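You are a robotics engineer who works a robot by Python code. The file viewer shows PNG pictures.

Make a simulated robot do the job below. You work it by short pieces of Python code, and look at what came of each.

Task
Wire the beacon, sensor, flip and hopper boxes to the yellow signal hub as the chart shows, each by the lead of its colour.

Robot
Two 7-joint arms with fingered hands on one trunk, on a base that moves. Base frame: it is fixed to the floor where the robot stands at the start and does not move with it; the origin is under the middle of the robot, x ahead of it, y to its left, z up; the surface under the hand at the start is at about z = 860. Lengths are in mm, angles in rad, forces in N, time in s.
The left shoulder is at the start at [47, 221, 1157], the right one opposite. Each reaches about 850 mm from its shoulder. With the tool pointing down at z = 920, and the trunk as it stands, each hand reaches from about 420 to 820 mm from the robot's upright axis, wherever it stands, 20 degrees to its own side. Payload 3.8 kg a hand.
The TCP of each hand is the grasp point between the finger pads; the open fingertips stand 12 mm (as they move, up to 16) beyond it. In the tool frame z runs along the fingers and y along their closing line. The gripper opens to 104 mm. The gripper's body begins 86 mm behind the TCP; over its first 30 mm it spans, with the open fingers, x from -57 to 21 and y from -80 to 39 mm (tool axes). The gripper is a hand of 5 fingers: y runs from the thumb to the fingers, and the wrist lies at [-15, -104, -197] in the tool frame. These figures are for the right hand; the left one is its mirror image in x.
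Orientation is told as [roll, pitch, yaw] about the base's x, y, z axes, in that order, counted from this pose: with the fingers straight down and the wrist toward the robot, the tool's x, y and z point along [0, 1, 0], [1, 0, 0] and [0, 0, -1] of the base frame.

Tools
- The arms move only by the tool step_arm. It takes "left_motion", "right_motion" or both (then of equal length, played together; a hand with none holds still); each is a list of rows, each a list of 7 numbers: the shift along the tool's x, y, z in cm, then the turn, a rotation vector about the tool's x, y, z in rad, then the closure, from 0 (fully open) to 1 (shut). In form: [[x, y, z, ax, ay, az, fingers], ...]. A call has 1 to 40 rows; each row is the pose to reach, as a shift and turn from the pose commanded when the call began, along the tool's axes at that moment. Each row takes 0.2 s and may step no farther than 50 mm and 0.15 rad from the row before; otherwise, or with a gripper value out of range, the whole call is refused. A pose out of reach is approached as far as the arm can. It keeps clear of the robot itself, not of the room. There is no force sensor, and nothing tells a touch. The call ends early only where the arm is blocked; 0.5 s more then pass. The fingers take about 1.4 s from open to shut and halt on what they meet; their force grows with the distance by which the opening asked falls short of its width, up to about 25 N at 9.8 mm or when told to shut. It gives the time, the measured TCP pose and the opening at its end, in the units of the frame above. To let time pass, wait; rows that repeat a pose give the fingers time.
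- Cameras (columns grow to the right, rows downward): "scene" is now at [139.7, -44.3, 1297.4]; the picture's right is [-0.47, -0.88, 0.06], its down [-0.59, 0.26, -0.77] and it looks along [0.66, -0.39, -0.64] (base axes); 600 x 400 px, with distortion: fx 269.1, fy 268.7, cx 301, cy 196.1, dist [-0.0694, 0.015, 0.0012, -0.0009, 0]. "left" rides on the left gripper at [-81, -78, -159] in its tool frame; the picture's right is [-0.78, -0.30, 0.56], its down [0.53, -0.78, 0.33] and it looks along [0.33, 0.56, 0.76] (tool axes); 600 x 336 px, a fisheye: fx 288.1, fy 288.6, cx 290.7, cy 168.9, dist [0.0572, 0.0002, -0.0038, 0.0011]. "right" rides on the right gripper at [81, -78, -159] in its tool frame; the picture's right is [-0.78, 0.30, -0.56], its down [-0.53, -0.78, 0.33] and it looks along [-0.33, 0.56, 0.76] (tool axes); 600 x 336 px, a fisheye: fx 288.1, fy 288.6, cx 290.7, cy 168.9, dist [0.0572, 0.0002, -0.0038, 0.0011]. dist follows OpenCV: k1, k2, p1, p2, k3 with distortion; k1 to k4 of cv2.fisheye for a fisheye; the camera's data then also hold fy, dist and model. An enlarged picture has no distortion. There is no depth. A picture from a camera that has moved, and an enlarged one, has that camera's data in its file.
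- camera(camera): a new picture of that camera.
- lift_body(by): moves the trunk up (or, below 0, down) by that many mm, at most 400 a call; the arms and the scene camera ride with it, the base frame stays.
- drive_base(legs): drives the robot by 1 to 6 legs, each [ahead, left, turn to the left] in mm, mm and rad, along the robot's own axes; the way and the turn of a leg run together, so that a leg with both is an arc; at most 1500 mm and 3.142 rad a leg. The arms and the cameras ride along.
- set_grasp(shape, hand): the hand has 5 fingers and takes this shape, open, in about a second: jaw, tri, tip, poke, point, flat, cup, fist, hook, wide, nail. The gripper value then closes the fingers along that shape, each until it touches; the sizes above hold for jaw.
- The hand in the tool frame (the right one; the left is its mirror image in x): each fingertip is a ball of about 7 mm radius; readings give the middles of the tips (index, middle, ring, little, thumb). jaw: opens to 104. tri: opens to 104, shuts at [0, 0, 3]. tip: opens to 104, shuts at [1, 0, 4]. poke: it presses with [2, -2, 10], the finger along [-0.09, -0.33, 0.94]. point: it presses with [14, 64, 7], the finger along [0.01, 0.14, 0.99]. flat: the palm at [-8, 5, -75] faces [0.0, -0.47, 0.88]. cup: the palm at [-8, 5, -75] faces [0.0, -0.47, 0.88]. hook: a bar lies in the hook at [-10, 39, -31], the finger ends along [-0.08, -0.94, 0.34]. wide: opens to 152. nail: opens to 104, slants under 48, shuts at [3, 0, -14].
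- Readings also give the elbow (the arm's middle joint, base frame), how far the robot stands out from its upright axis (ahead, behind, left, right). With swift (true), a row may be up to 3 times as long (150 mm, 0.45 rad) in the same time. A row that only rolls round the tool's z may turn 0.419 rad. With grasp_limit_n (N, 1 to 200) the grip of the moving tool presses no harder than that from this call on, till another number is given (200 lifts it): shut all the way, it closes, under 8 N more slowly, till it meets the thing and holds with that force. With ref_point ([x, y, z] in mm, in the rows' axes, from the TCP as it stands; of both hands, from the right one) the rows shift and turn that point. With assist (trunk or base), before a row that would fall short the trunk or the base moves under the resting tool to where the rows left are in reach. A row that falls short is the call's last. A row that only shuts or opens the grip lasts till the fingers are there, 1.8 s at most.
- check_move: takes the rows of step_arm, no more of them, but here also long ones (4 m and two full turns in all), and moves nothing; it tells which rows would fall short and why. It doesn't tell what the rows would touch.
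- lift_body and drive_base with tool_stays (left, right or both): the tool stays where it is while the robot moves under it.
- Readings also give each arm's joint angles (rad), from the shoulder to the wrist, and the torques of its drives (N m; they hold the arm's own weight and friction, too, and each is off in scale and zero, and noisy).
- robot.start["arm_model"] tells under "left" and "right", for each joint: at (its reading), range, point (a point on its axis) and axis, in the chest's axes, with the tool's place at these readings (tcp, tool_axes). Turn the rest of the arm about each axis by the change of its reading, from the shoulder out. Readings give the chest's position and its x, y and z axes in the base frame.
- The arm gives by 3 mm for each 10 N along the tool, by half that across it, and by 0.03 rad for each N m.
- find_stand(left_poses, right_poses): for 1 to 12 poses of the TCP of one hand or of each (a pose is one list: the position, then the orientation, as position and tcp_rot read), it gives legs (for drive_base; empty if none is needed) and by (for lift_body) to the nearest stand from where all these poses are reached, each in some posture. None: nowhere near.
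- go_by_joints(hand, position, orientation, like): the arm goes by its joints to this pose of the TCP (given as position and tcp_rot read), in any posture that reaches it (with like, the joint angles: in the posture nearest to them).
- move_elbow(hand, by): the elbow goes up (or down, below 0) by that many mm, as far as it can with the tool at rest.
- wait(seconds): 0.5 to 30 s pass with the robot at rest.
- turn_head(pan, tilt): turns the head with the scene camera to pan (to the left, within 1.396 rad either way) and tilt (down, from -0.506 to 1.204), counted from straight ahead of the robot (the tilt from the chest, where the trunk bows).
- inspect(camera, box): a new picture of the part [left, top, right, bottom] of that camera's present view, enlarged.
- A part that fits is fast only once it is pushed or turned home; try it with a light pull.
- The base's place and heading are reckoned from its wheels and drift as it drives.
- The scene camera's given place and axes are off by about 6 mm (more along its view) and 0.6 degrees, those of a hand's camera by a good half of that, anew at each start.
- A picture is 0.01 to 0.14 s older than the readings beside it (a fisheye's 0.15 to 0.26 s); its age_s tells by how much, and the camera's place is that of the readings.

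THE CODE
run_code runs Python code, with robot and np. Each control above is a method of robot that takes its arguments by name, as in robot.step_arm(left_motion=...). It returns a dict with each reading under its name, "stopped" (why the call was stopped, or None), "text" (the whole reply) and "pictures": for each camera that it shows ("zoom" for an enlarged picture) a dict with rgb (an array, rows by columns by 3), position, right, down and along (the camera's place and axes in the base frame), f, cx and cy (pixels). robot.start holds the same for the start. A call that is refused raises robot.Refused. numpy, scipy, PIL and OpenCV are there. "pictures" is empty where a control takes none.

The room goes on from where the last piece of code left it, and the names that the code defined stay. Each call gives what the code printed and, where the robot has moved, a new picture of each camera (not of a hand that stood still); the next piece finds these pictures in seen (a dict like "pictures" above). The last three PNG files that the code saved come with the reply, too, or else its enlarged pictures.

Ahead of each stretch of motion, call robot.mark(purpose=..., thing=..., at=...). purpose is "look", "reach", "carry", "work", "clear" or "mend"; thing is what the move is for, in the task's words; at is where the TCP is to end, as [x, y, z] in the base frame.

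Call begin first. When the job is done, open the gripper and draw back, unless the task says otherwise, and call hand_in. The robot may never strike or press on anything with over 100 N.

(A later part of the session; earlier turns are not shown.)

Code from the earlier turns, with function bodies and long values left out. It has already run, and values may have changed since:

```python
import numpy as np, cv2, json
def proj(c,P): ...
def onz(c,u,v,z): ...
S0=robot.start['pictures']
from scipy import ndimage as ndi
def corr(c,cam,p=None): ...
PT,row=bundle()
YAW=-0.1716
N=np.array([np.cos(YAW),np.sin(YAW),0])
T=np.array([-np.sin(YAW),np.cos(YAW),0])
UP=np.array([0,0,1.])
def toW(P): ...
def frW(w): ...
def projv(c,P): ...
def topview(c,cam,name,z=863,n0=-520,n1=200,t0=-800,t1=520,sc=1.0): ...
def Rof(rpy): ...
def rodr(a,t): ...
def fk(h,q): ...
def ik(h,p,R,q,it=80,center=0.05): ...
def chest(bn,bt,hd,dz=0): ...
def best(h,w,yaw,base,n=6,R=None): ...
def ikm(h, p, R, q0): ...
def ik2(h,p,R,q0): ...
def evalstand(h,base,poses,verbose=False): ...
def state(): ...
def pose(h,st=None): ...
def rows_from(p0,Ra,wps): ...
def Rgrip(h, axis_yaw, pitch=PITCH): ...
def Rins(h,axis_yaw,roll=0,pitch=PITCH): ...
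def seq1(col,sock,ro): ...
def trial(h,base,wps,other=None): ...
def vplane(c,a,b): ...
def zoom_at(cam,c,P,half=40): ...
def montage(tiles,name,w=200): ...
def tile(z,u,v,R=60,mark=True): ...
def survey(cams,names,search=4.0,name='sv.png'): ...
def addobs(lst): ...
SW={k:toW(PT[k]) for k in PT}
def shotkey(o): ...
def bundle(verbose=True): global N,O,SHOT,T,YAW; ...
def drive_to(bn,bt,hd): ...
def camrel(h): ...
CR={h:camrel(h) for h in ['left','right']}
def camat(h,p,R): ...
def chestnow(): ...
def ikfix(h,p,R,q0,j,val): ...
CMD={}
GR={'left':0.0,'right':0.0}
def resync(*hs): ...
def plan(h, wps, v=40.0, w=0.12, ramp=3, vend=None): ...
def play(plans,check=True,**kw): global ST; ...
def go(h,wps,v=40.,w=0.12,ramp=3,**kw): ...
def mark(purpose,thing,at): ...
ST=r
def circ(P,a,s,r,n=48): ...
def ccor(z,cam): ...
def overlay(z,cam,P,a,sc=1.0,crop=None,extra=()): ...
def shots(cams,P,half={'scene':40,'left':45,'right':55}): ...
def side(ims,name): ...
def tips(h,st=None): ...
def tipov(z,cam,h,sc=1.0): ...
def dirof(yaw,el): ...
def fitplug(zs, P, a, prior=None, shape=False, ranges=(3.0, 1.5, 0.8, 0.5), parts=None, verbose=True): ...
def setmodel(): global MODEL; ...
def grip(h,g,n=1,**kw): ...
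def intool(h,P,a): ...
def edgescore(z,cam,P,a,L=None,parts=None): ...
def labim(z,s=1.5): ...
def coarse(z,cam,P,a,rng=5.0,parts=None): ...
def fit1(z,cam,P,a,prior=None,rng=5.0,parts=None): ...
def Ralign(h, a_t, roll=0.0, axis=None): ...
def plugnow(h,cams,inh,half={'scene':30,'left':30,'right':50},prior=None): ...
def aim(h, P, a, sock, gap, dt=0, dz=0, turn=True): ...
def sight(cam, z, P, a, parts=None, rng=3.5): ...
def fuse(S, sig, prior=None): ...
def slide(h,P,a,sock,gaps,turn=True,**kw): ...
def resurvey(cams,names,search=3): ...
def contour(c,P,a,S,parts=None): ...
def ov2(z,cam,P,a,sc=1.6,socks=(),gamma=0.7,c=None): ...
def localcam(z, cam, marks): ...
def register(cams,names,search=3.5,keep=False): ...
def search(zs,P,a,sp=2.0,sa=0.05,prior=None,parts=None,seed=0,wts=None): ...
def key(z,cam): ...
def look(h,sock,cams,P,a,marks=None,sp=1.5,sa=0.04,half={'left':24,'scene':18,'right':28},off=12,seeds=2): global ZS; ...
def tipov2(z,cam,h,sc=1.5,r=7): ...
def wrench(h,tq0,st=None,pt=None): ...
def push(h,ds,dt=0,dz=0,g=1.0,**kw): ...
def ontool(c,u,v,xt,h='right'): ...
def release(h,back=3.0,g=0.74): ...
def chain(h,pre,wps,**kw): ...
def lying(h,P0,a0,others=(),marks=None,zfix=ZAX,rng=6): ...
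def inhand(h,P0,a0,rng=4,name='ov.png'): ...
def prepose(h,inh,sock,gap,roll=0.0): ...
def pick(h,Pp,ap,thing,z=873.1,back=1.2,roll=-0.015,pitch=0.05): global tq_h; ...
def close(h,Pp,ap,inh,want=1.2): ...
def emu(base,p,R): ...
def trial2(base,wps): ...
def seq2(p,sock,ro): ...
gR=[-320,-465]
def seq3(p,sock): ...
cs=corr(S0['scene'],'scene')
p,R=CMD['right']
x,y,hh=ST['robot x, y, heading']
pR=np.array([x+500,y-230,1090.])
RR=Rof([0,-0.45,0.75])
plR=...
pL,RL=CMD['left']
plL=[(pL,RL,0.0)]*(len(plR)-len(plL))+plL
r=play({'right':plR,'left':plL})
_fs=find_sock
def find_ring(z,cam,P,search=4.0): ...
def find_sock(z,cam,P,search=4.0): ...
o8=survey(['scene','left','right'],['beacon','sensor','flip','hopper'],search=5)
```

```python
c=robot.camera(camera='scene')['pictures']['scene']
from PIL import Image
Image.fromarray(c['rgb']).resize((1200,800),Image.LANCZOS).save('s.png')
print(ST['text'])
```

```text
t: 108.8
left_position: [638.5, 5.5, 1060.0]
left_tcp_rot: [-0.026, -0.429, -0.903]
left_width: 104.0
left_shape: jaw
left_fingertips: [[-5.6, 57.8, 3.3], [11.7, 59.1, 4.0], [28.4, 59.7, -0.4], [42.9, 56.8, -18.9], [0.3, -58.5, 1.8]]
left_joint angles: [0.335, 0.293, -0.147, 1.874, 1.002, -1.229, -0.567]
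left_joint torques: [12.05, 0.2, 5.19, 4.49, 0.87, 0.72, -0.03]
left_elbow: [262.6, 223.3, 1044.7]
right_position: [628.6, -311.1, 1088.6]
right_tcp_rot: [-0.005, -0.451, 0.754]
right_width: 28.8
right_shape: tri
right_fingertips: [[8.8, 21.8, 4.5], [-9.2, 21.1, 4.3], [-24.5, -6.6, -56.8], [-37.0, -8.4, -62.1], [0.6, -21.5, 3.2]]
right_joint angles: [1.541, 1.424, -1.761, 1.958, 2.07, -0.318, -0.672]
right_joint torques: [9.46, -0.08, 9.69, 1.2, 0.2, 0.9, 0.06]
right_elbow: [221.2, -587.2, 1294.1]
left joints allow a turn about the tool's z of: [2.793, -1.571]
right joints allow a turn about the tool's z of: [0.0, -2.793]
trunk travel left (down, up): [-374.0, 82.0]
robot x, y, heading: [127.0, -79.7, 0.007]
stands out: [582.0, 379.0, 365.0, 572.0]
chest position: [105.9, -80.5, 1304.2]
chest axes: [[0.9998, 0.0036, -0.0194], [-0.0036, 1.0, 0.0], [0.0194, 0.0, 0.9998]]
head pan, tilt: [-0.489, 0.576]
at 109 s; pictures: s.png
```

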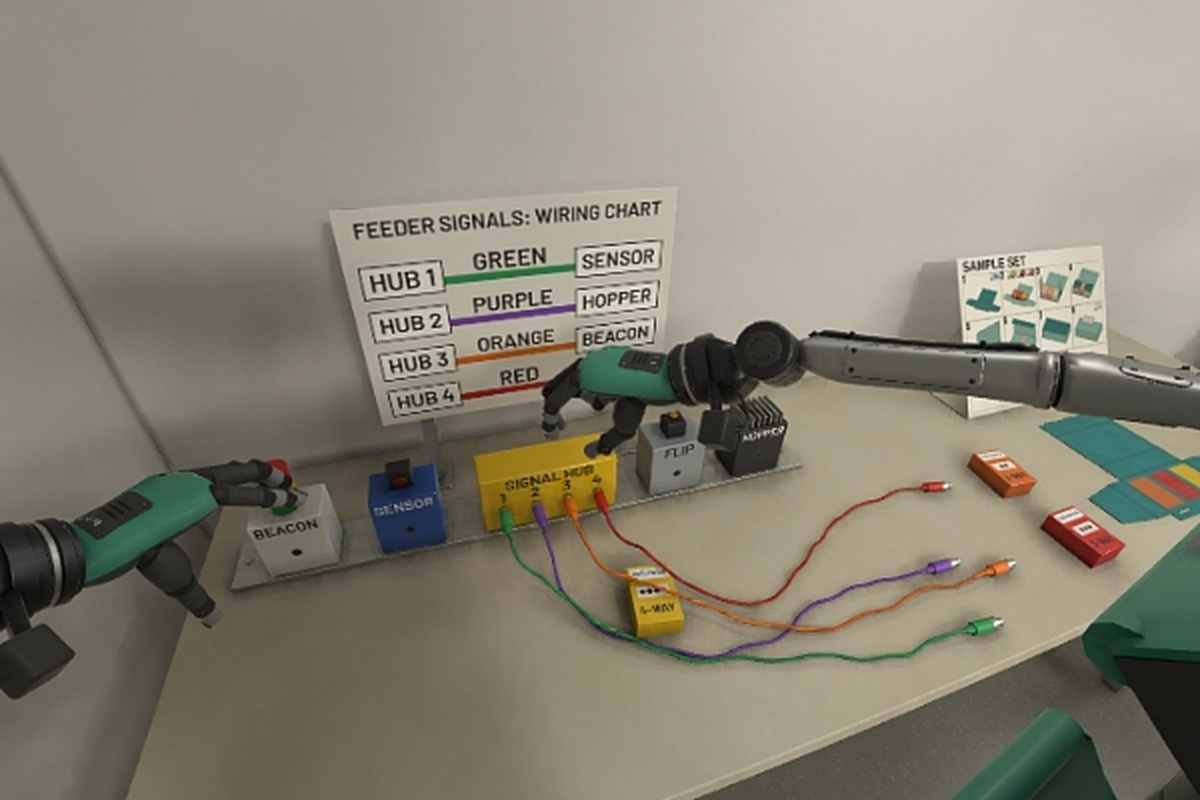

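```python
print([(o[0],o[1]) for o in o8])
addobs(o8)
a,l,th=drive_to(-608,-385,-0.19)
c_,s_=np.cos(th/2),np.sin(th/2);v=np.array([[c_,s_],[-s_,c_]])@[a,l]/(np.sin(th/2)/(th/2))
print(a,l,th,v)
mark('reach','free end of the red lead',frW([-112,-612,925]))
r=robot.drive_base(legs=[[float(v[0]),float(v[1]),float(th)]]);ST=r;print(r['stopped'],r['robot x, y, heading'])
r=robot.turn_head(pan=0.3,tilt=0.72);ST=r
resync('left','right');STAND=2
print('base W',toW([*r['robot x, y, heading'][:2],0]),r['robot x, y, heading'][2]-YAW,toW(CMD['left'][0]),toW(CMD['right'][0]))
print(r['text'])
```

```text
[('beacon', 'scene'), ('sensor', 'scene'), ('flip', 'scene'), ('hopper', 'scene'), ('sensor', 'left'), ('flip', 'left'), ('hopper', 'left'), ('beacon', 'right'), ('sensor', 'right')]
-70.50908613403448 -490.3765457236609 -0.3708666574889425 [  21.23 -497.82]
None [54.6, -583.3, -0.372]
base W [-611.06 -398.37    0.  ] -0.19813334251105752 [ -93.86 -413.43 1059.7 ] [-168.31 -719.62 1087.9 ]
t: 114.2
left_position: [561.4, -687.5, 1059.7]
left_tcp_rot: [-0.026, -0.431, -1.282]
left_width: 104.0
left_shape: jaw
left_fingertips: [[-5.6, 57.8, 3.3], [11.7, 59.1, 4.0], [28.4, 59.7, -0.4], [42.9, 56.8, -18.9], [0.3, -58.5, 1.8]]
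left_joint angles: [0.335, 0.293, -0.147, 1.874, 1.002, -1.227, -0.567]
left_joint torques: [11.61, 0.78, 5.18, 4.78, 0.83, 0.68, 0.01]
left_elbow: [285.9, -344.3, 1041.3]
right_position: [435.1, -976.2, 1087.9]
right_tcp_rot: [-0.003, -0.449, 0.378]
right_width: 28.8
right_shape: tri
right_fingertips: [[8.8, 21.8, 4.5], [-9.2, 21.1, 4.3], [-24.5, -6.6, -56.8], [-37.0, -8.4, -62.1], [0.6, -21.5, 3.2]]
right_joint angles: [1.541, 1.424, -1.761, 1.96, 2.07, -0.318, -0.67]
right_joint torques: [9.68, 0.26, 9.38, 1.72, 0.14, 0.93, 0.05]
right_elbow: [-45.7, -1084.0, 1296.0]
trunk travel left (down, up): [-374.0, 83.0]
robot x, y, heading: [54.6, -583.2, -0.372]
stands out: [582.0, 383.0, 365.0, 572.0]
chest position: [32.0, -572.1, 1303.4]
chest axes: [[0.932, -0.3618, -0.0195], [0.3619, 0.9322, 0.0], [0.0182, -0.0071, 0.9998]]
head pan, tilt: [0.3, 0.721]
at 114 s; pictures: scene, right, left
```

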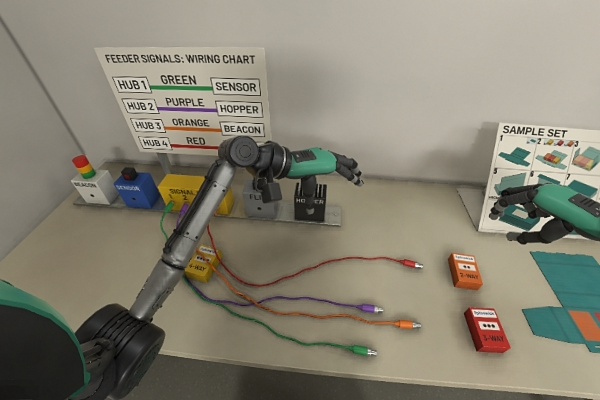

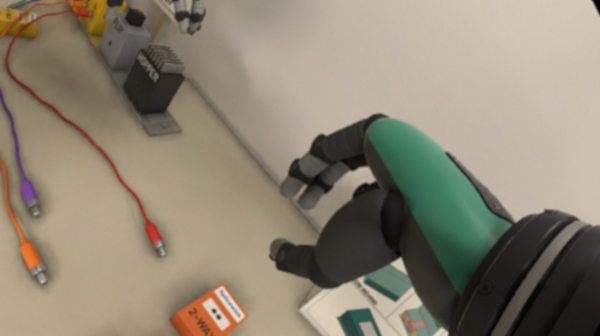

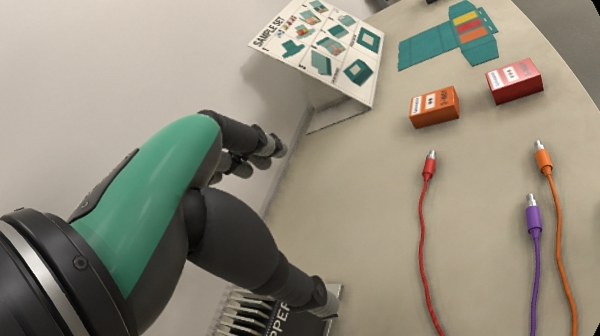

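```python
o9=survey(['scene','right'],['beacon','sensor','flip','hopper'],search=15)
```

```text
scene beacon d mm [2.41 3.2 ] r 5.78 rms 0.03 sc 99 px/mm 1.8 
scene sensor d mm [3.49 2.81] r 5.29 rms 0.10 sc 26 px/mm 1.9 
scene flip d mm [5.48 1.34] r 5.49 rms 0.02 sc 51 px/mm 2.1 
scene hopper d mm [-6.98 -8.7 ] r 5.50 rms 0.00 sc 6 px/mm 2.2 
right flip d mm [-1.01  2.34] r 5.52 rms 0.06 sc 44 px/mm 3.7 
right hopper d mm [1.05 3.14] r 5.50 rms 0.00 sc 38 px/mm 4.7
at 114 s; pictures: sv.png
```

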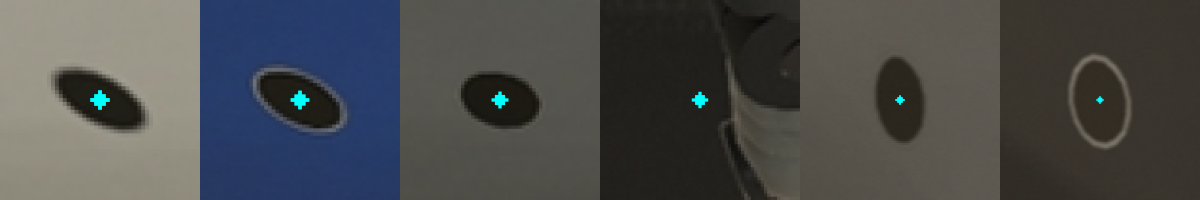

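```python
o9=[o for o in o9 if not(o[0]=='hopper' and o[1]=='scene')]
addobs(o9);bundle(2)
print('base W',toW([*ST['robot x, y, heading'][:2],0]),ST['robot x, y, heading'][2]-YAW,YAW)
c=robot.camera(camera='scene')['pictures']['scene'];topview(c,'scene','tv.png',z=868,n0=-420,n1=120,t0=-900,t1=380)
```

```text
cal
 [[  0.74  -1.33   2.81  -6.12   1.65 -10.37]
 [  1.03   0.55   3.65   1.13  -4.05   2.38]
 [ -3.76   2.18  -1.25   2.28   5.3    1.83]] 
sd
 [[1.19 1.75 1.11 2.08 1.76 1.32]
 [1.14 1.12 1.27 1.8  1.79 1.51]
 [1.02 0.81 1.14 1.97 1.91 1.4 ]]
stands {0: [724.4141, -295.9512, -0.1724], 1: [725.3965, -296.6898, -0.1729], 2: [721.2605, -301.2534, -0.1663]} sd [1.28 1.35 2.6 ] z [906.91 870.3 ] [1.32 1.5 ] rms obs 0.25 max 1.3
shot rms [0.25 0.11 0.27 0.85 0.94 0.51]
{'beacon': [0.1, 307.3, 906.9], 'flip': [-0.0, -211.6, 906.9], 'greenL': [-323.9, 128.3, 870.3], 'greenR': [-328.6, -530.2, 870.3], 'h1': [-0.0, 43.9, 906.9], 'h2': [0.0, 0.0, 906.9], 'h3': [0.0, -43.9, 906.9], 'h4': [-0.0, -87.9, 906.9], 'hopper': [-0.0, -351.4, 906.9], 'orangeL': [-272.8, 84.8, 870.3], 'orangeR': [-266.0, -573.3, 870.3], 'purpleL': [-232.4, 187.1, 870.3], 'purpleR': [-235.6, -472.3, 870.3], 'redL': [-109.1, 107.9, 870.3], 'redR': [-108.3, -551.4, 870.3], 'sensor': [0.1, 167.6, 906.9]}
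base W [-610.79 -388.42    0.  ] -0.20569021146598862 -0.16630978853401138
at 114 s; pictures: tv.png
```

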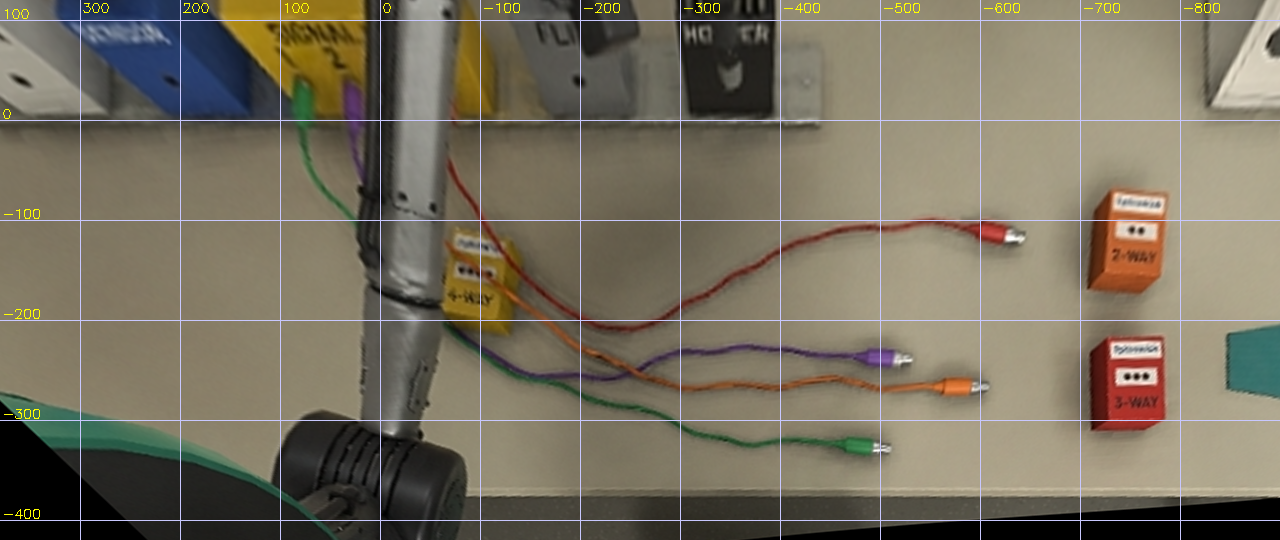

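```python
RP={}
guess={'red':([-113,-612],-1.70),'purple':([-238,-500],-1.6),'orange':([-267,-577],-1.57),'green':([-326,-480],-1.62)}
ims=[]
for col,(w,y) in guess.items():
    P0=frW([*w,870.3]);a0=dirof(YAW+y,0)
    zs=shots(['scene','left','right'],P0+6*a0,{'scene':30,'left':36,'right':36})
    good={}
    for cam,z in zs.items():
        try:
            P,a=fit1(z,cam,P0,a0,prior=lambda P,a:np.r_[(P[2]-870.3)/0.2,a[2]/0.02],rng=7);good[cam]=(P,a)
        except Exception as e: print(col,cam,e)
    P,a=good['scene'];P,a,_=fitplug({k:zs[k] for k in good},P,a,ranges=(2,1,.6));RP[col]=(P,a);print(col,'---')
    ims.append(np.hstack([cv2.resize(ov2(zs[k],k,P,a,sc=1.0),(330,300)) if k in zs else np.zeros((300,330,3),np.uint8) for k in ['scene','left','right']]))
Image.fromarray(np.vstack(ims)).save('ov.png')
```

```text
scene inliers 108 of 126; W [-114.42 -610.6   870.14] yaw-YAW -1.762 el -0.010 {}
left inliers 110 of 126; W [-118.   -612.32  870.11] yaw-YAW -1.769 el -0.010 {}
right inliers 91 of 100; W [-115.08 -612.23  870.07] yaw-YAW -1.775 el 0.006 {}
scene inliers 90 of 126; left inliers 39 of 126; right inliers 58 of 100; W [-115.2  -610.26  871.04] yaw-YAW -1.770 el -0.005 {}
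red ---
scene inliers 109 of 126; W [-239.16 -499.21  870.17] yaw-YAW -1.606 el -0.012 {}
left inliers 115 of 126; W [-242.63 -500.84  870.12] yaw-YAW -1.620 el -0.010 {}
right inliers 91 of 100; W [-239.78 -500.78  870.  ] yaw-YAW -1.621 el 0.016 {}
scene inliers 82 of 126; left inliers 56 of 126; right inliers 46 of 100; W [-240.5  -498.66  872.76] yaw-YAW -1.614 el 0.005 {}
purple ---
scene inliers 107 of 126; W [-267.54 -575.11  870.18] yaw-YAW -1.563 el -0.007 {}
left inliers 116 of 126; W [-271.2  -576.86  870.15] yaw-YAW -1.569 el -0.008 {}
right inliers 96 of 100; W [-268.21 -576.58  870.04] yaw-YAW -1.571 el 0.019 {}
scene inliers 90 of 126; left inliers 56 of 126; right inliers 56 of 100; W [-268.63 -574.31  872.54] yaw-YAW -1.570 el -0.002 {}
orange ---
scene inliers 111 of 126; W [-326.64 -478.04  870.22] yaw-YAW -1.665 el -0.015 {}
scene inliers 89 of 126; W [-325.77 -478.52  867.54] yaw-YAW -1.668 el -0.005 {}
green ---
at 114 s; pictures: ov.png
```

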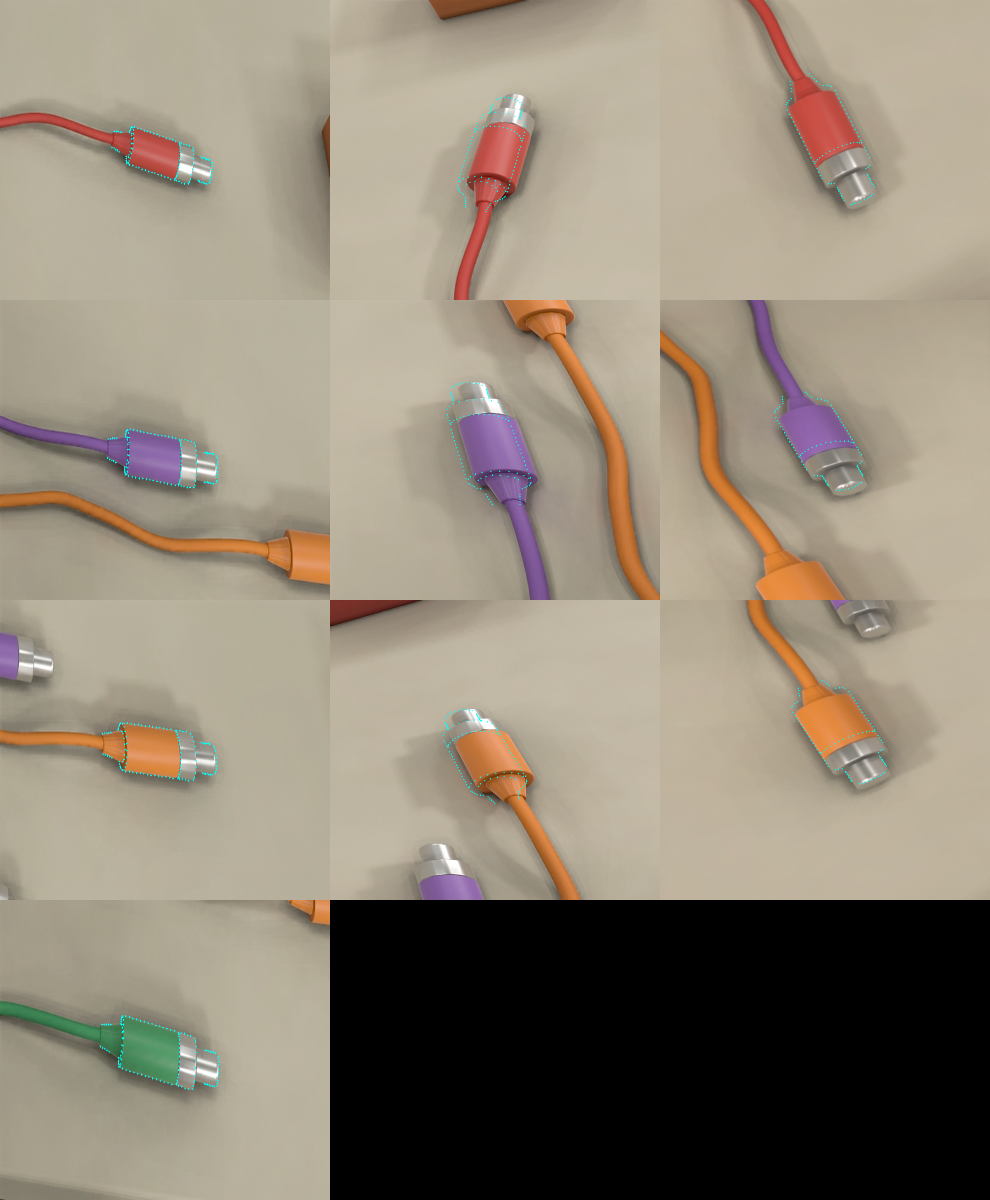

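```python
import io,contextlib
def plugobs(col,pid,cams,P0,a0):
    out=[]
    for cam,z in shots(cams,P0+6*a0,{'scene':30,'left':36,'right':36}).items():
        with contextlib.redirect_stdout(io.StringIO()):
            P,a=fit1(z,cam,P0,a0,prior=lambda P,a:np.r_[(P[2]-P0[2])/0.2,a[2]/0.02],rng=6)
        c=ccor(z,cam);u,v=projv(c,P[None]);k=c['f']/((P-c['position'])@c['along'])
        out.append((pid,cam,z,float(u[0]),float(v[0]),0.3*k))
    return out
o10=[]
for col in ['red','purple','orange','green']:
    P,a=RP[col];P=P.copy();P[2]=870.3
    SW[col+'2R']=toW(P);o10+=plugobs(col,col+'2R',['scene','left','right'] if col!='green' else ['scene'],P,a)
addobs(o10);bundle(2)
for col in RP: RP[col]=(PT[col+'2R'].copy(),dirof(np.arctan2(RP[col][1][1],RP[col][1][0]),0));print(col,toW(RP[col][0]),np.arctan2(RP[col][1]@T,RP[col][1]@N))
```

```text
cal
 [[ 0.95 -0.31  2.1  -5.47  1.45 -9.36]
 [ 0.91  1.6   3.84  2.42 -4.46  3.08]
 [-4.32  2.13 -1.41  1.6   5.16  2.38]] 
sd
 [[1.06 1.52 1.04 1.95 1.69 1.26]
 [1.09 1.11 1.06 1.77 1.69 1.46]
 [1.02 0.8  1.03 1.88 1.83 1.41]]
stands {0: [724.2844, -295.6379, -0.1737], 1: [725.4982, -296.3878, -0.1739], 2: [720.298, -302.0003, -0.1682]} sd [1.27 1.1  2.43] z [906.47 869.23] [1.25 1.21] rms obs 0.26 max 1.3
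shot rms [0.28 0.11 0.26 0.97 1.15 0.6 ]
{'beacon': [0.0, 307.6, 906.5], 'flip': [0.0, -211.8, 906.5], 'green2R': [-326.5, -478.5, 869.2], 'greenL': [-324.1, 128.2, 869.2], 'greenR': [-328.2, -531.2, 869.2], 'h1': [-0.0, 43.9, 906.5], 'h2': [0.0, 0.0, 906.5], 'h3': [0.0, -43.9, 906.5], 'h4': [-0.0, -87.9, 906.5], 'hopper': [-0.1, -351.4, 906.6], 'orange2R': [-267.3, -575.7, 869.2], 'orangeL': [-272.9, 84.7, 869.3], 'orangeR': [-265.5, -574.3, 869.3], 'purple2R': [-238.9, -499.7, 869.2], 'purpleL': [-232.4, 187.2, 869.2], 'purpleR': [-235.2, -473.2, 869.2], 'red2R': [-113.9, -611.2, 869.2], 'redL': [-108.9, 107.9, 869.3], 'redR': [-107.6, -552.3, 869.2], 'sensor': [0.1, 167.7, 906.4]}
red [-113.86 -611.18  869.16] -1.7680907551131118
purple [-238.9  -499.73  869.17] -1.6119688274844715
orange [-267.27 -575.7   869.23] -1.5678828125797717
green [-326.46 -478.55  869.23] -1.6663305594919122
at 114 s; pictures: 964_zoom.png, 966_zoom.png, 968_zoom.png
```

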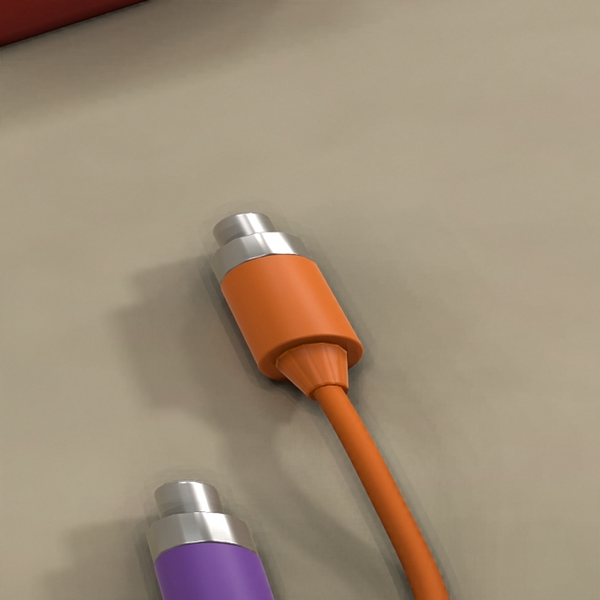

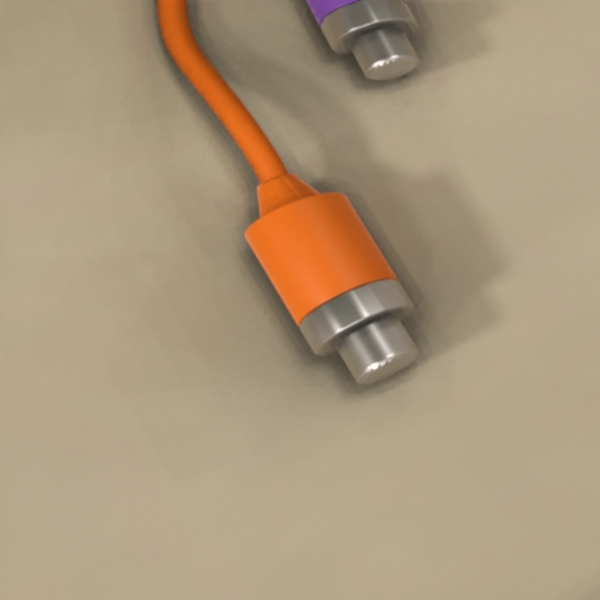

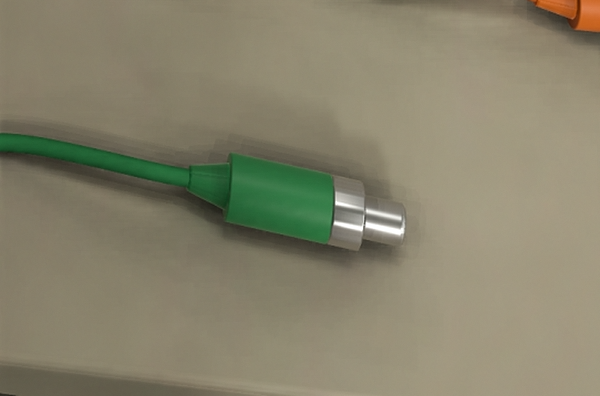

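```python
ZAX=869.2;DZ=2.0
Rw=Rof([0,-0.68,YAW+0.95]);pw=frW([-235,-850,1075])-Rw@CR['right'][0];print(toW(pw), 'right cam now',toW(CMD['right'][0]+CMD['right'][1]@CR['right'][0]))
def trial(wps,right=None):
    rows=rows_from(*CMD['left'],[(frW(w),Rins('left',YAW+y,ro,0.05),0.7) for w,y,ro in wps])
    rr=rows_from(*CMD['right'],[(*(right or (pw,Rw)),0.72)]*len(rows))
    t=robot.check_move(left_motion=rows,right_motion=rr)['text']
    return t
print(trial([([-114,-600,1000],-1.77,0),([-114,-611,925],-1.77,0),([-114,-611,873],-1.77,0),([-114,-590,930],-1.6,0),([-110,-400,960],-0.8,0),([-80,-212,912],0,0),([-10,-212,909],0,0),([-30,-212,960],0,0),([-150,-400,970],-0.8,0),([-239,-500,925],-1.61,0),([-239,-500,873],-1.61,0),([-200,-450,950],-1.0,0),([-80,-351,912],0,0),([-10,-351,909],0,0)]))
cw=camat('right',pw,Rw)
for k in ['flip','hopper','sensor']: print(k,proj(cw,PT[k]))
print('red',proj(cw,RP['red'][0]),'purple',proj(cw,RP['purple'][0]))
```

```text
[ -76.38 -767.19 1000.86] right cam now [-328.76 -714.76 1196.4 ]
every row is in reach
left fingertips at the last pose, as now bent (base frame): [[667.0, -589.0, 906.0], [650.0, -585.0, 904.0], [634.0, -582.0, 907.0], [617.0, -582.0, 926.0], [642.0, -704.0, 907.0]]
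right fingertips at the last pose, as now bent (base frame): [[524.0, -1026.0, 1011.0], [537.0, -1039.0, 1011.0], [506.0, -1092.0, 1040.0], [511.0, -1104.0, 1044.0], [506.0, -1057.0, 985.0]]
flip [146.26  66.37]
hopper [159.64  93.77]
sensor [126.88  24.32]
red [113.79 194.58] purple [ 11.02 109.5 ]
at 114 s; pictures: scene
```

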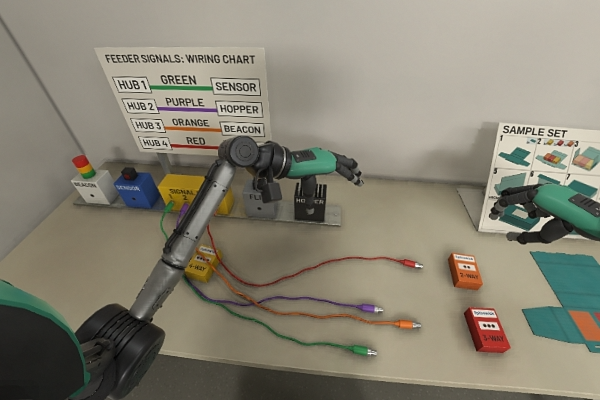

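```python
def hpts(h,p,R):
    s=1 if h=='right' else -1
    Q=np.array([[8,22,4,10],[-9,22,4,10],[0,-22,3,10],[5,40,-35,16],[-20,40,-40,18],[0,-45,-40,16],[-15,10,-90,40],[-10,-45,-90,30],[-15,-50,-140,40],[-15,-104,-197,45],[81,-78,-159,32]],float)
    return p+(Q[:,:3]*[s,1,1])@R.T,Q[:,3]
def handgap(pl,pr):
    n=max(len(pl),len(pr));pl=pl+[pl[-1]]*(n-len(pl));pr=pr+[pr[-1]]*(n-len(pr));out=[]
    for a,b in zip(pl,pr):
        A,ra=hpts('left',a[0],a[1]);B,rb=hpts('right',b[0],b[1]);out.append((np.linalg.norm(A[:,None]-B[None],axis=2)-ra[:,None]-rb[None]).min())
    return np.round(out)
P0,a0=RP['red'];Rg=Rgrip('left',np.arctan2(a0[1],a0[0]),0.05);hov=P0-1.2*a0;hov[2]=925
GR['left']=0.0
pl=plan('left',[(hov+45*UP+40*T,Rg,0.6),(hov,Rg,0.68)],v=40)
pr=plan('right',[(pw,Rw,0.72)],v=30)
g=handgap(pl,pr);print(g)
if g.min()>35:
    mark('reach','free plug of the red lead',hov)
    ST=robot.set_grasp(shape='tri',hand='left')
    play({'left':pl,'right':pr})
```

```text
[243. 236. 227. 219. 212. 202. 188. 169. 149. 126. 114. 106.]
left rows 12 at W [-113.61 -608.8   924.7 ] err W [ 0.02  1.2  -0.3 ] rot err [-0.0018, 0.0014, 0.0015] width 31.8 elbow [-351.73 -266.63 1104.9 ]
   q [ 0.78 -0.1  -1.01  1.18  0.07 -1.3   1.03] tq [14.62 -6.28  6.43  4.7  -0.32  0.1  -0.05]
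right rows 12 at W [ -73.69 -768.07 1000.7 ] err W [ 2.7  -0.87 -0.16] rot err [-0.0022, -0.0013, -0.0027] width 28.8 elbow [-470.03 -818.51 1188.5 ]
   q [ 1.03  0.72 -1.1   0.65  2.66 -1.22 -1.79] tq [15.35  4.01  6.24  2.78  1.03 -0.2   0.01]
at 118 s; pictures: scene, right, left
```

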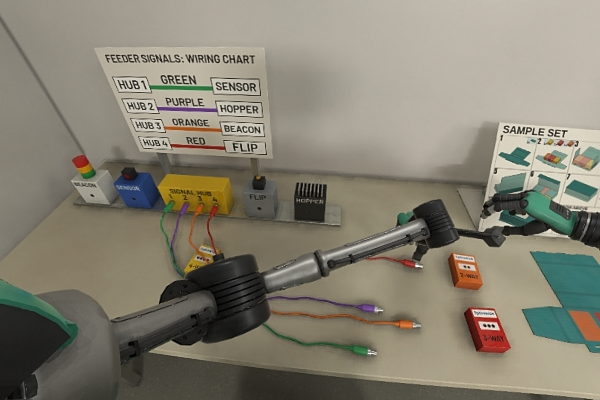

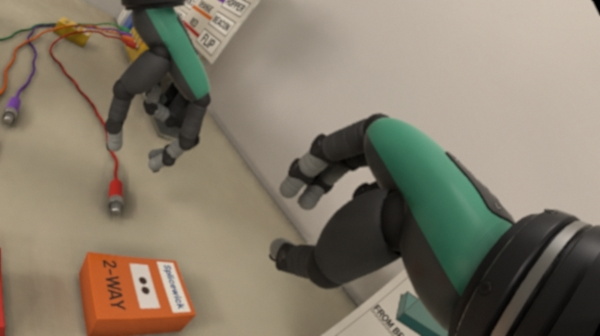

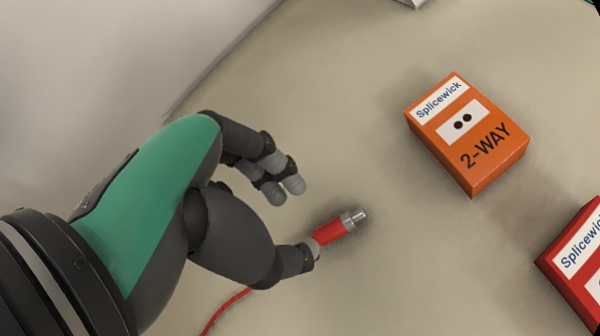

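```python
P0,a0=RP['red']
register(['scene'],['beacon','sensor','flip','hopper'])
res=lying('left',P0,a0,['scene','right'],zfix=ZAX)
p,R=CMD['left'];print('cmd',toW(p),ST['left_fingertips'])
zs=shots(['left','right'],p-15*UP,{'left':55,'right':55})
side([tipov2(z,cam,'left',sc=1.1) for cam,z in zs.items()],'tips.png')
```

```text
scene ['beacon', 'sensor', 'flip', 'hopper'] [ 0.27  0.32  0.28 -0.84 -0.07  0.14]
left inliers 93 of 100; W [-112.7  -610.86  867.02] yaw-YAW -1.773 el -0.004 {}
left by commanded pose [-112.65 -611.96  867.32] at table height [-113.45 -612.41  869.2 ] yaw -1.774 el -0.006
scene inliers 99 of 126; W [-113.93 -610.74  869.1 ] yaw-YAW -1.766 el -0.009 {}
right inliers 86 of 100; W [-112.91 -613.23  868.93] yaw-YAW -1.775 el 0.003 {}
cmd [-113.63 -610.01  925.  ] [[-9.0, 22.7, 3.4], [8.9, 24.1, 4.6], [25.3, -6.4, -55.0], [35.7, -7.5, -62.3], [0.1, -23.7, 2.6]]
at 118 s; pictures: sv.png, ov.png, tips.png
```

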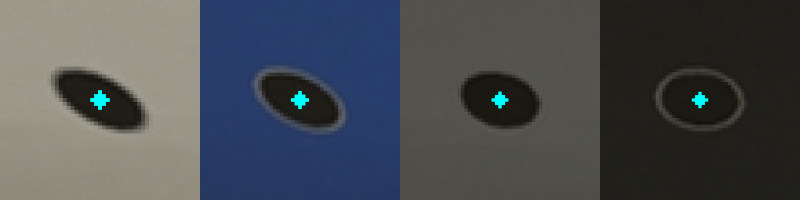

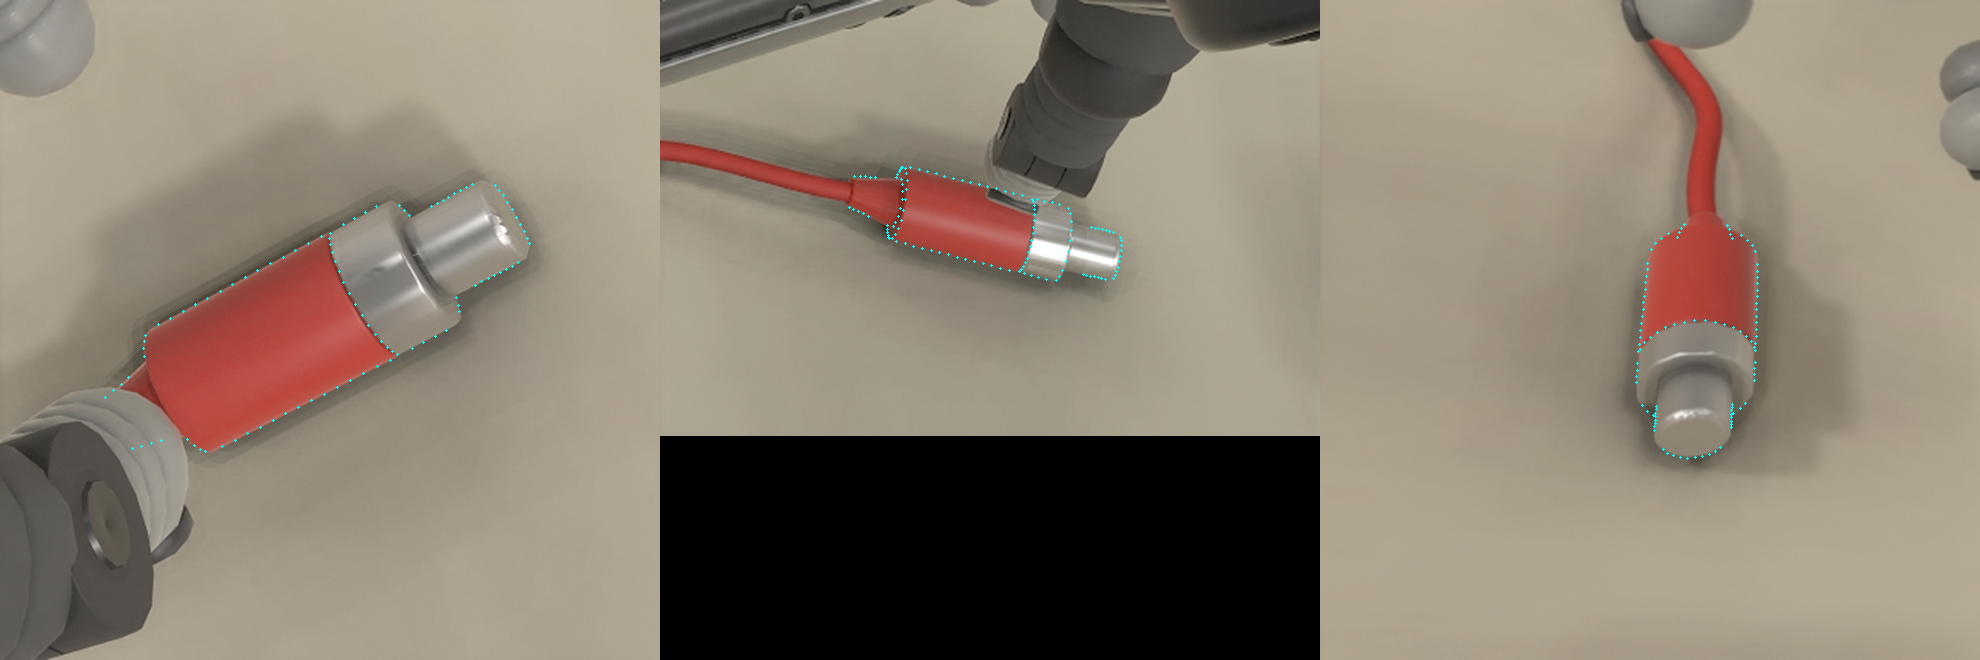

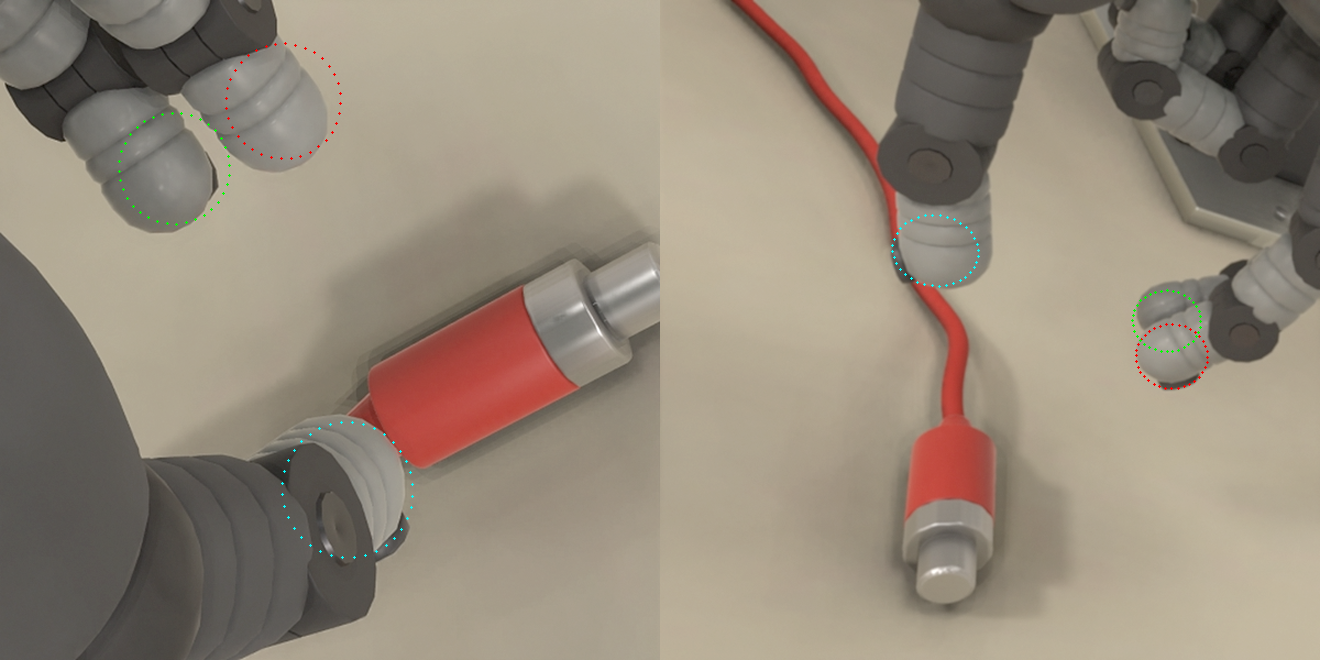

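```python
Pp=frW([-113.3,-611.6,ZAX]);ap=dirof(YAW-1.771,0)
r=pick('left',Pp,ap,'free plug of the red lead',z=872.3)
INH=inhand('left',Pp,ap)
p,R=CMD['left']
zs=shots(['left','right'],p,{'left':45,'right':45})
side([tipov2(z,cam,'left',sc=1.1) for cam,z in zs.items()],'tips.png')
```

```text
left rows 5 at W [-111.48 -609.96  871.9 ] err W [ 1.58  0.46 -0.4 ] rot err [-0.0012, -0.0008, 0.0063] width 28.4 elbow [-342.83 -262.89 1113.3 ]
   q [ 0.85 -0.07 -1.24  1.05  0.17 -1.14  1.2 ] tq [14.06 -5.91  7.05  3.19 -0.3   0.16 -0.06]
force [ 2.32 -1.11 -3.66]
left inliers 99 of 100; W [-112.96 -611.36  867.98] yaw-YAW -1.773 el -0.004 {}
own camera: in tool [-1.45 -1.24  3.98] [-0.998, -0.008, 0.055]
at 120 s; pictures: scene, left, ov.png, tips.png
```

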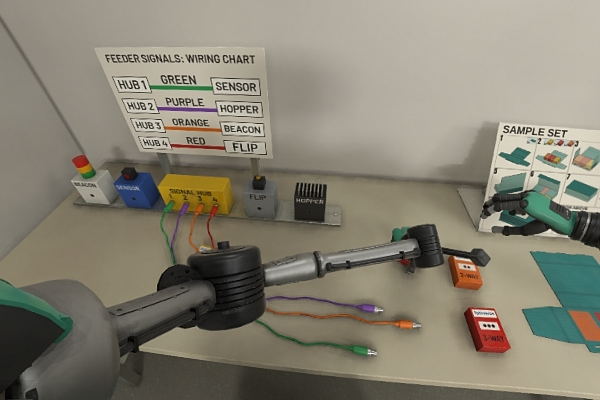

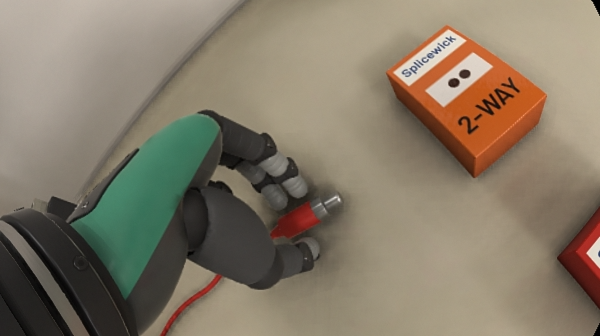

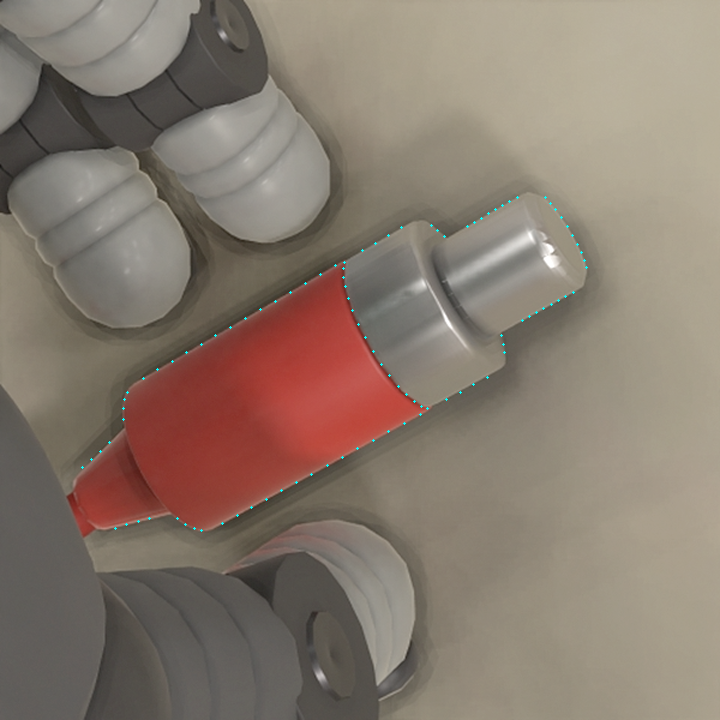

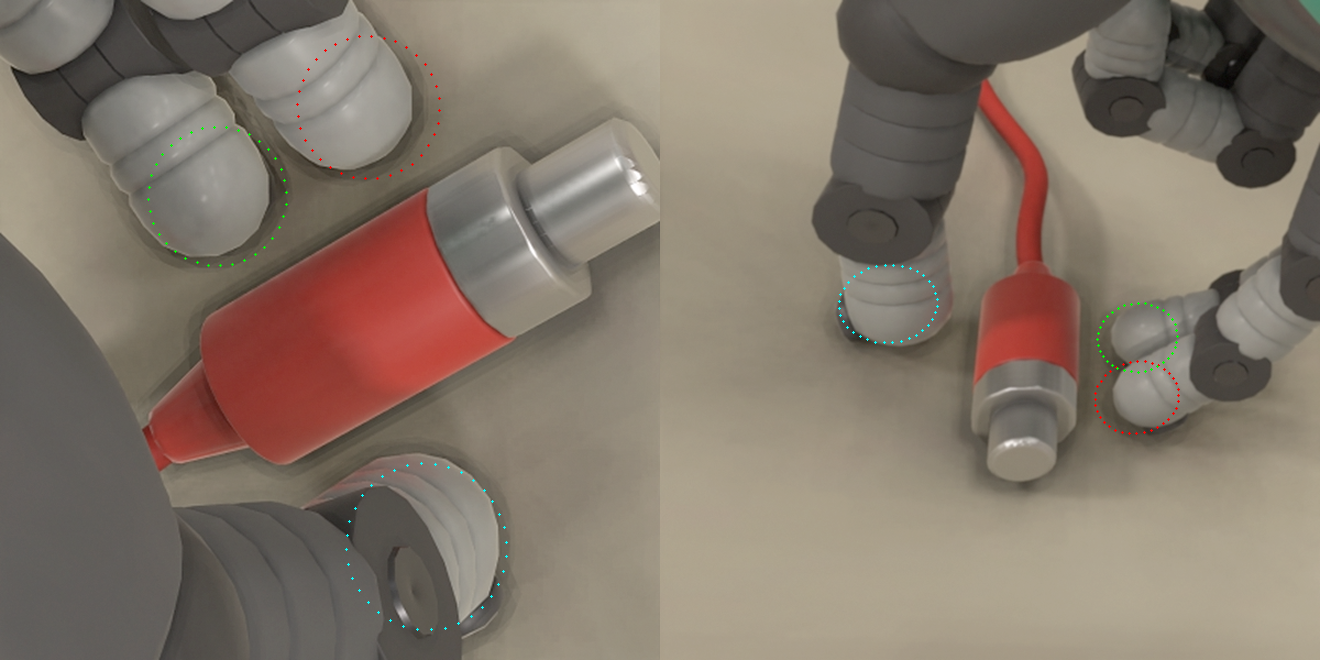

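```python
tq_h=np.array(ST['left_joint torques'])
p,R=CMD['left'];CM0=(p.copy(),R)
def close(h,Pp,ap,inh,want=1.2,dz=0.0):
    p,R=CMD[h];s=1 if h=='right' else -1
    dx=s*inh[0][0]-want;dy=inh[0][1]
    p=p+np.clip(dx,-3,3)*ap*(abs(dx)>0.7)+R[:,1]*np.clip(dy,-3,3)*(abs(dy)>1.5)+dz*UP
    r=play({h:[(p,R,0.78),(p,R,1.0),(p,R,1.0),(p,R,1.0)]},check=False,grasp_limit_n=14);print(r['t'],r[h+'_fingertips'],wrench(h,tq_h)[0])
    return inhand(h,Pp,ap)
INH=close('left',Pp,ap,INH,dz=-0.7)
p,R=CMD['left']
zs=shots(['left','right'],p,{'left':45,'right':45})
side([tipov2(z,cam,'left',sc=1.1) for cam,z in zs.items()],'tips.png')
```

```text
left rows 4 at W [-112.42 -608.6   871.3 ] err W [ 0.64  1.82 -0.3 ] rot err [-0.0012, -0.0008, 0.0043] width 16.8 elbow [-342.39 -264.33 1121.5 ]
   q [ 0.87 -0.07 -1.26  1.04  0.19 -1.13  1.22] tq [14.33 -5.16  6.86  3.44 -0.3   0.09 -0.02]
121.6 [[-7.3, 14.0, 2.1], [9.9, 13.8, 3.1], [23.5, -6.7, -65.0], [35.6, -6.7, -68.7], [-0.5, -11.7, 2.1]] [-0.27  0.41  0.5 ]
left inliers 81 of 100; W [-110.6  -610.86  867.57] yaw-YAW -1.753 el -0.007 {}
own camera: in tool [-1.67  2.17  3.86] [-0.998, 0.013, 0.058]
at 122 s; pictures: scene, left, ov.png, tips.png
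```

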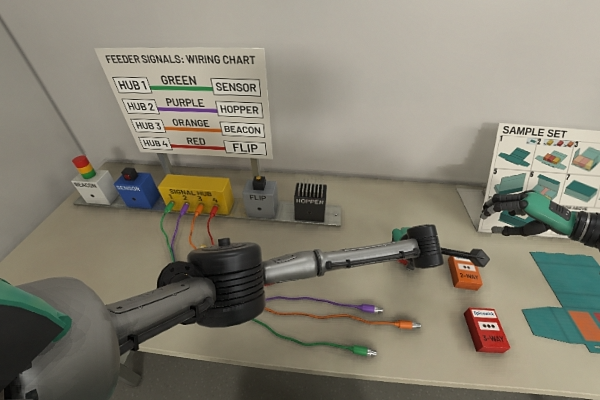

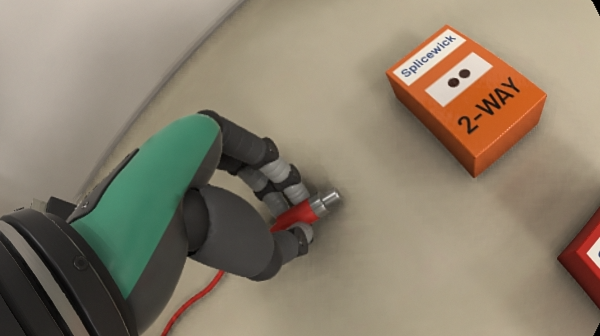

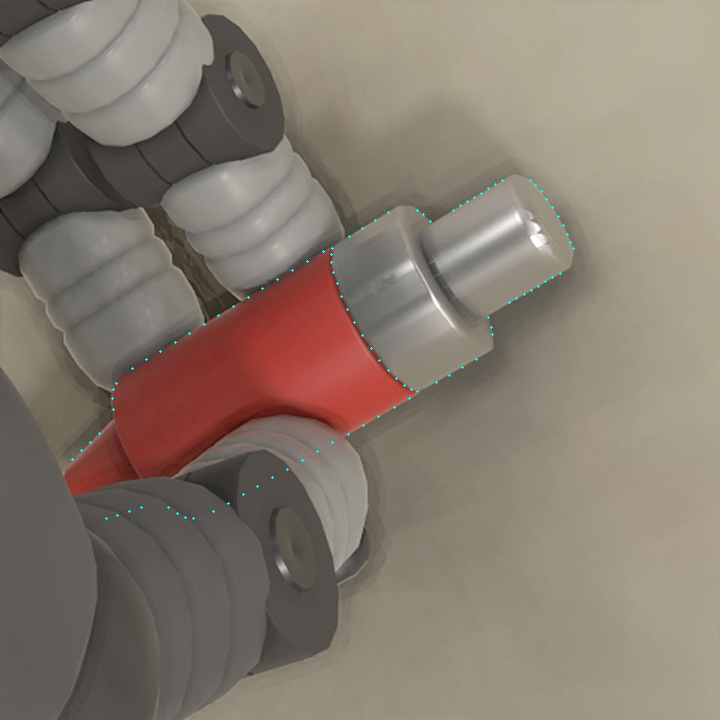

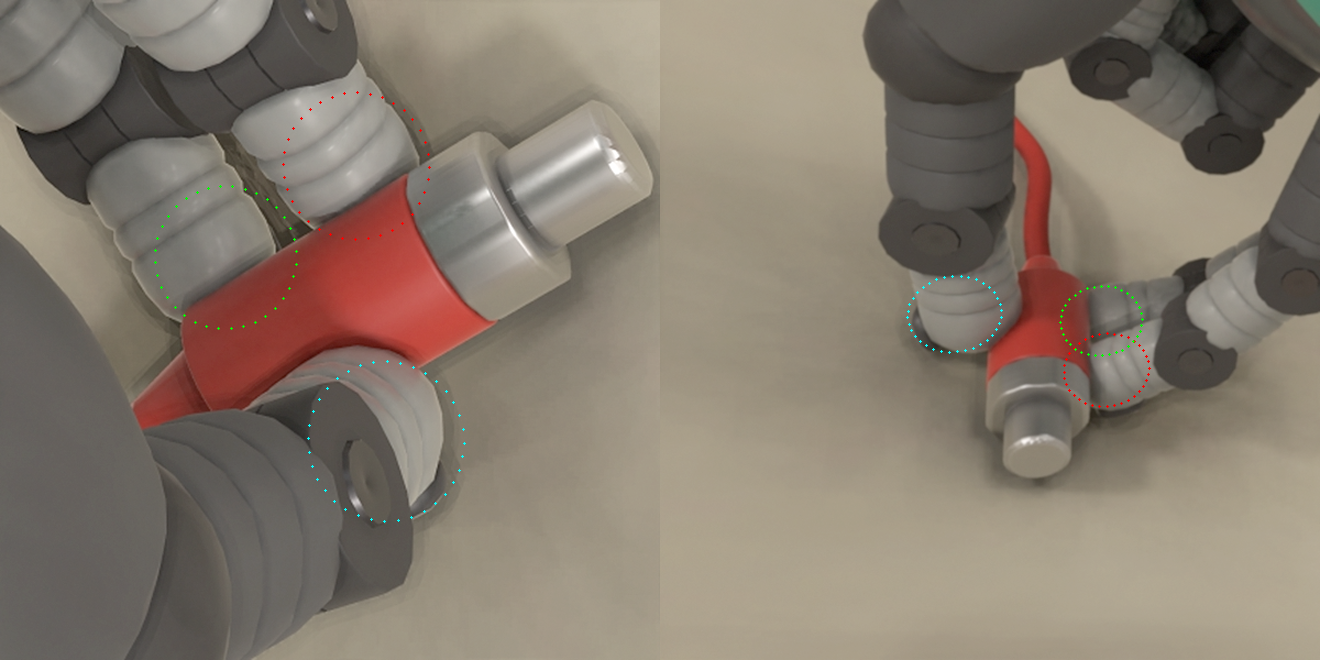

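```python
pm,Rm=pose('left');P=pm+Rm@INH[0];a=Rm@INH[1]
zs=shots(['left','right'],P,{'left':36,'right':30})
Pr,ar=fit1(zs['right'],'right',frW([-111,-612.5,ZAX]),a,prior=lambda P,a:np.r_[(P[2]-ZAX)/0.2,a[2]/0.02],rng=4)
Pl,al=fit1(zs['left'],'left',P,a,rng=2)
ims=[]
for cam,(Q,b) in {'left':(Pl,al),'right':(Pr,ar)}.items():
    z=zs[cam];c=ccor(z,cam);sc=1.5;im=ov2(z,cam,Q,b,sc=sc)
    for i in (0,1,4):
        F=Q+Rm@(np.array(ST['left_fingertips'][i])-INH[0]);d=F-c['position'];d/=np.linalg.norm(d)
        for x,y in zip(*projv(c,circ(F,d,0,7,36))): cv2.circle(im,(int(round((x+.5)*sc)),int(round((y+.5)*sc))),2,[(255,0,0),(0,255,0),0,0,(255,255,0)][i],-1)
    ims.append(im)
side(ims,'ov.png')
```

```text
right inliers 76 of 100; W [-110.9  -613.56  868.98] yaw-YAW -1.754 el -0.008 {}
left inliers 66 of 100; W [-110.64 -610.88  867.63] yaw-YAW -1.754 el -0.004 {}
at 122 s; pictures: ov.png
```

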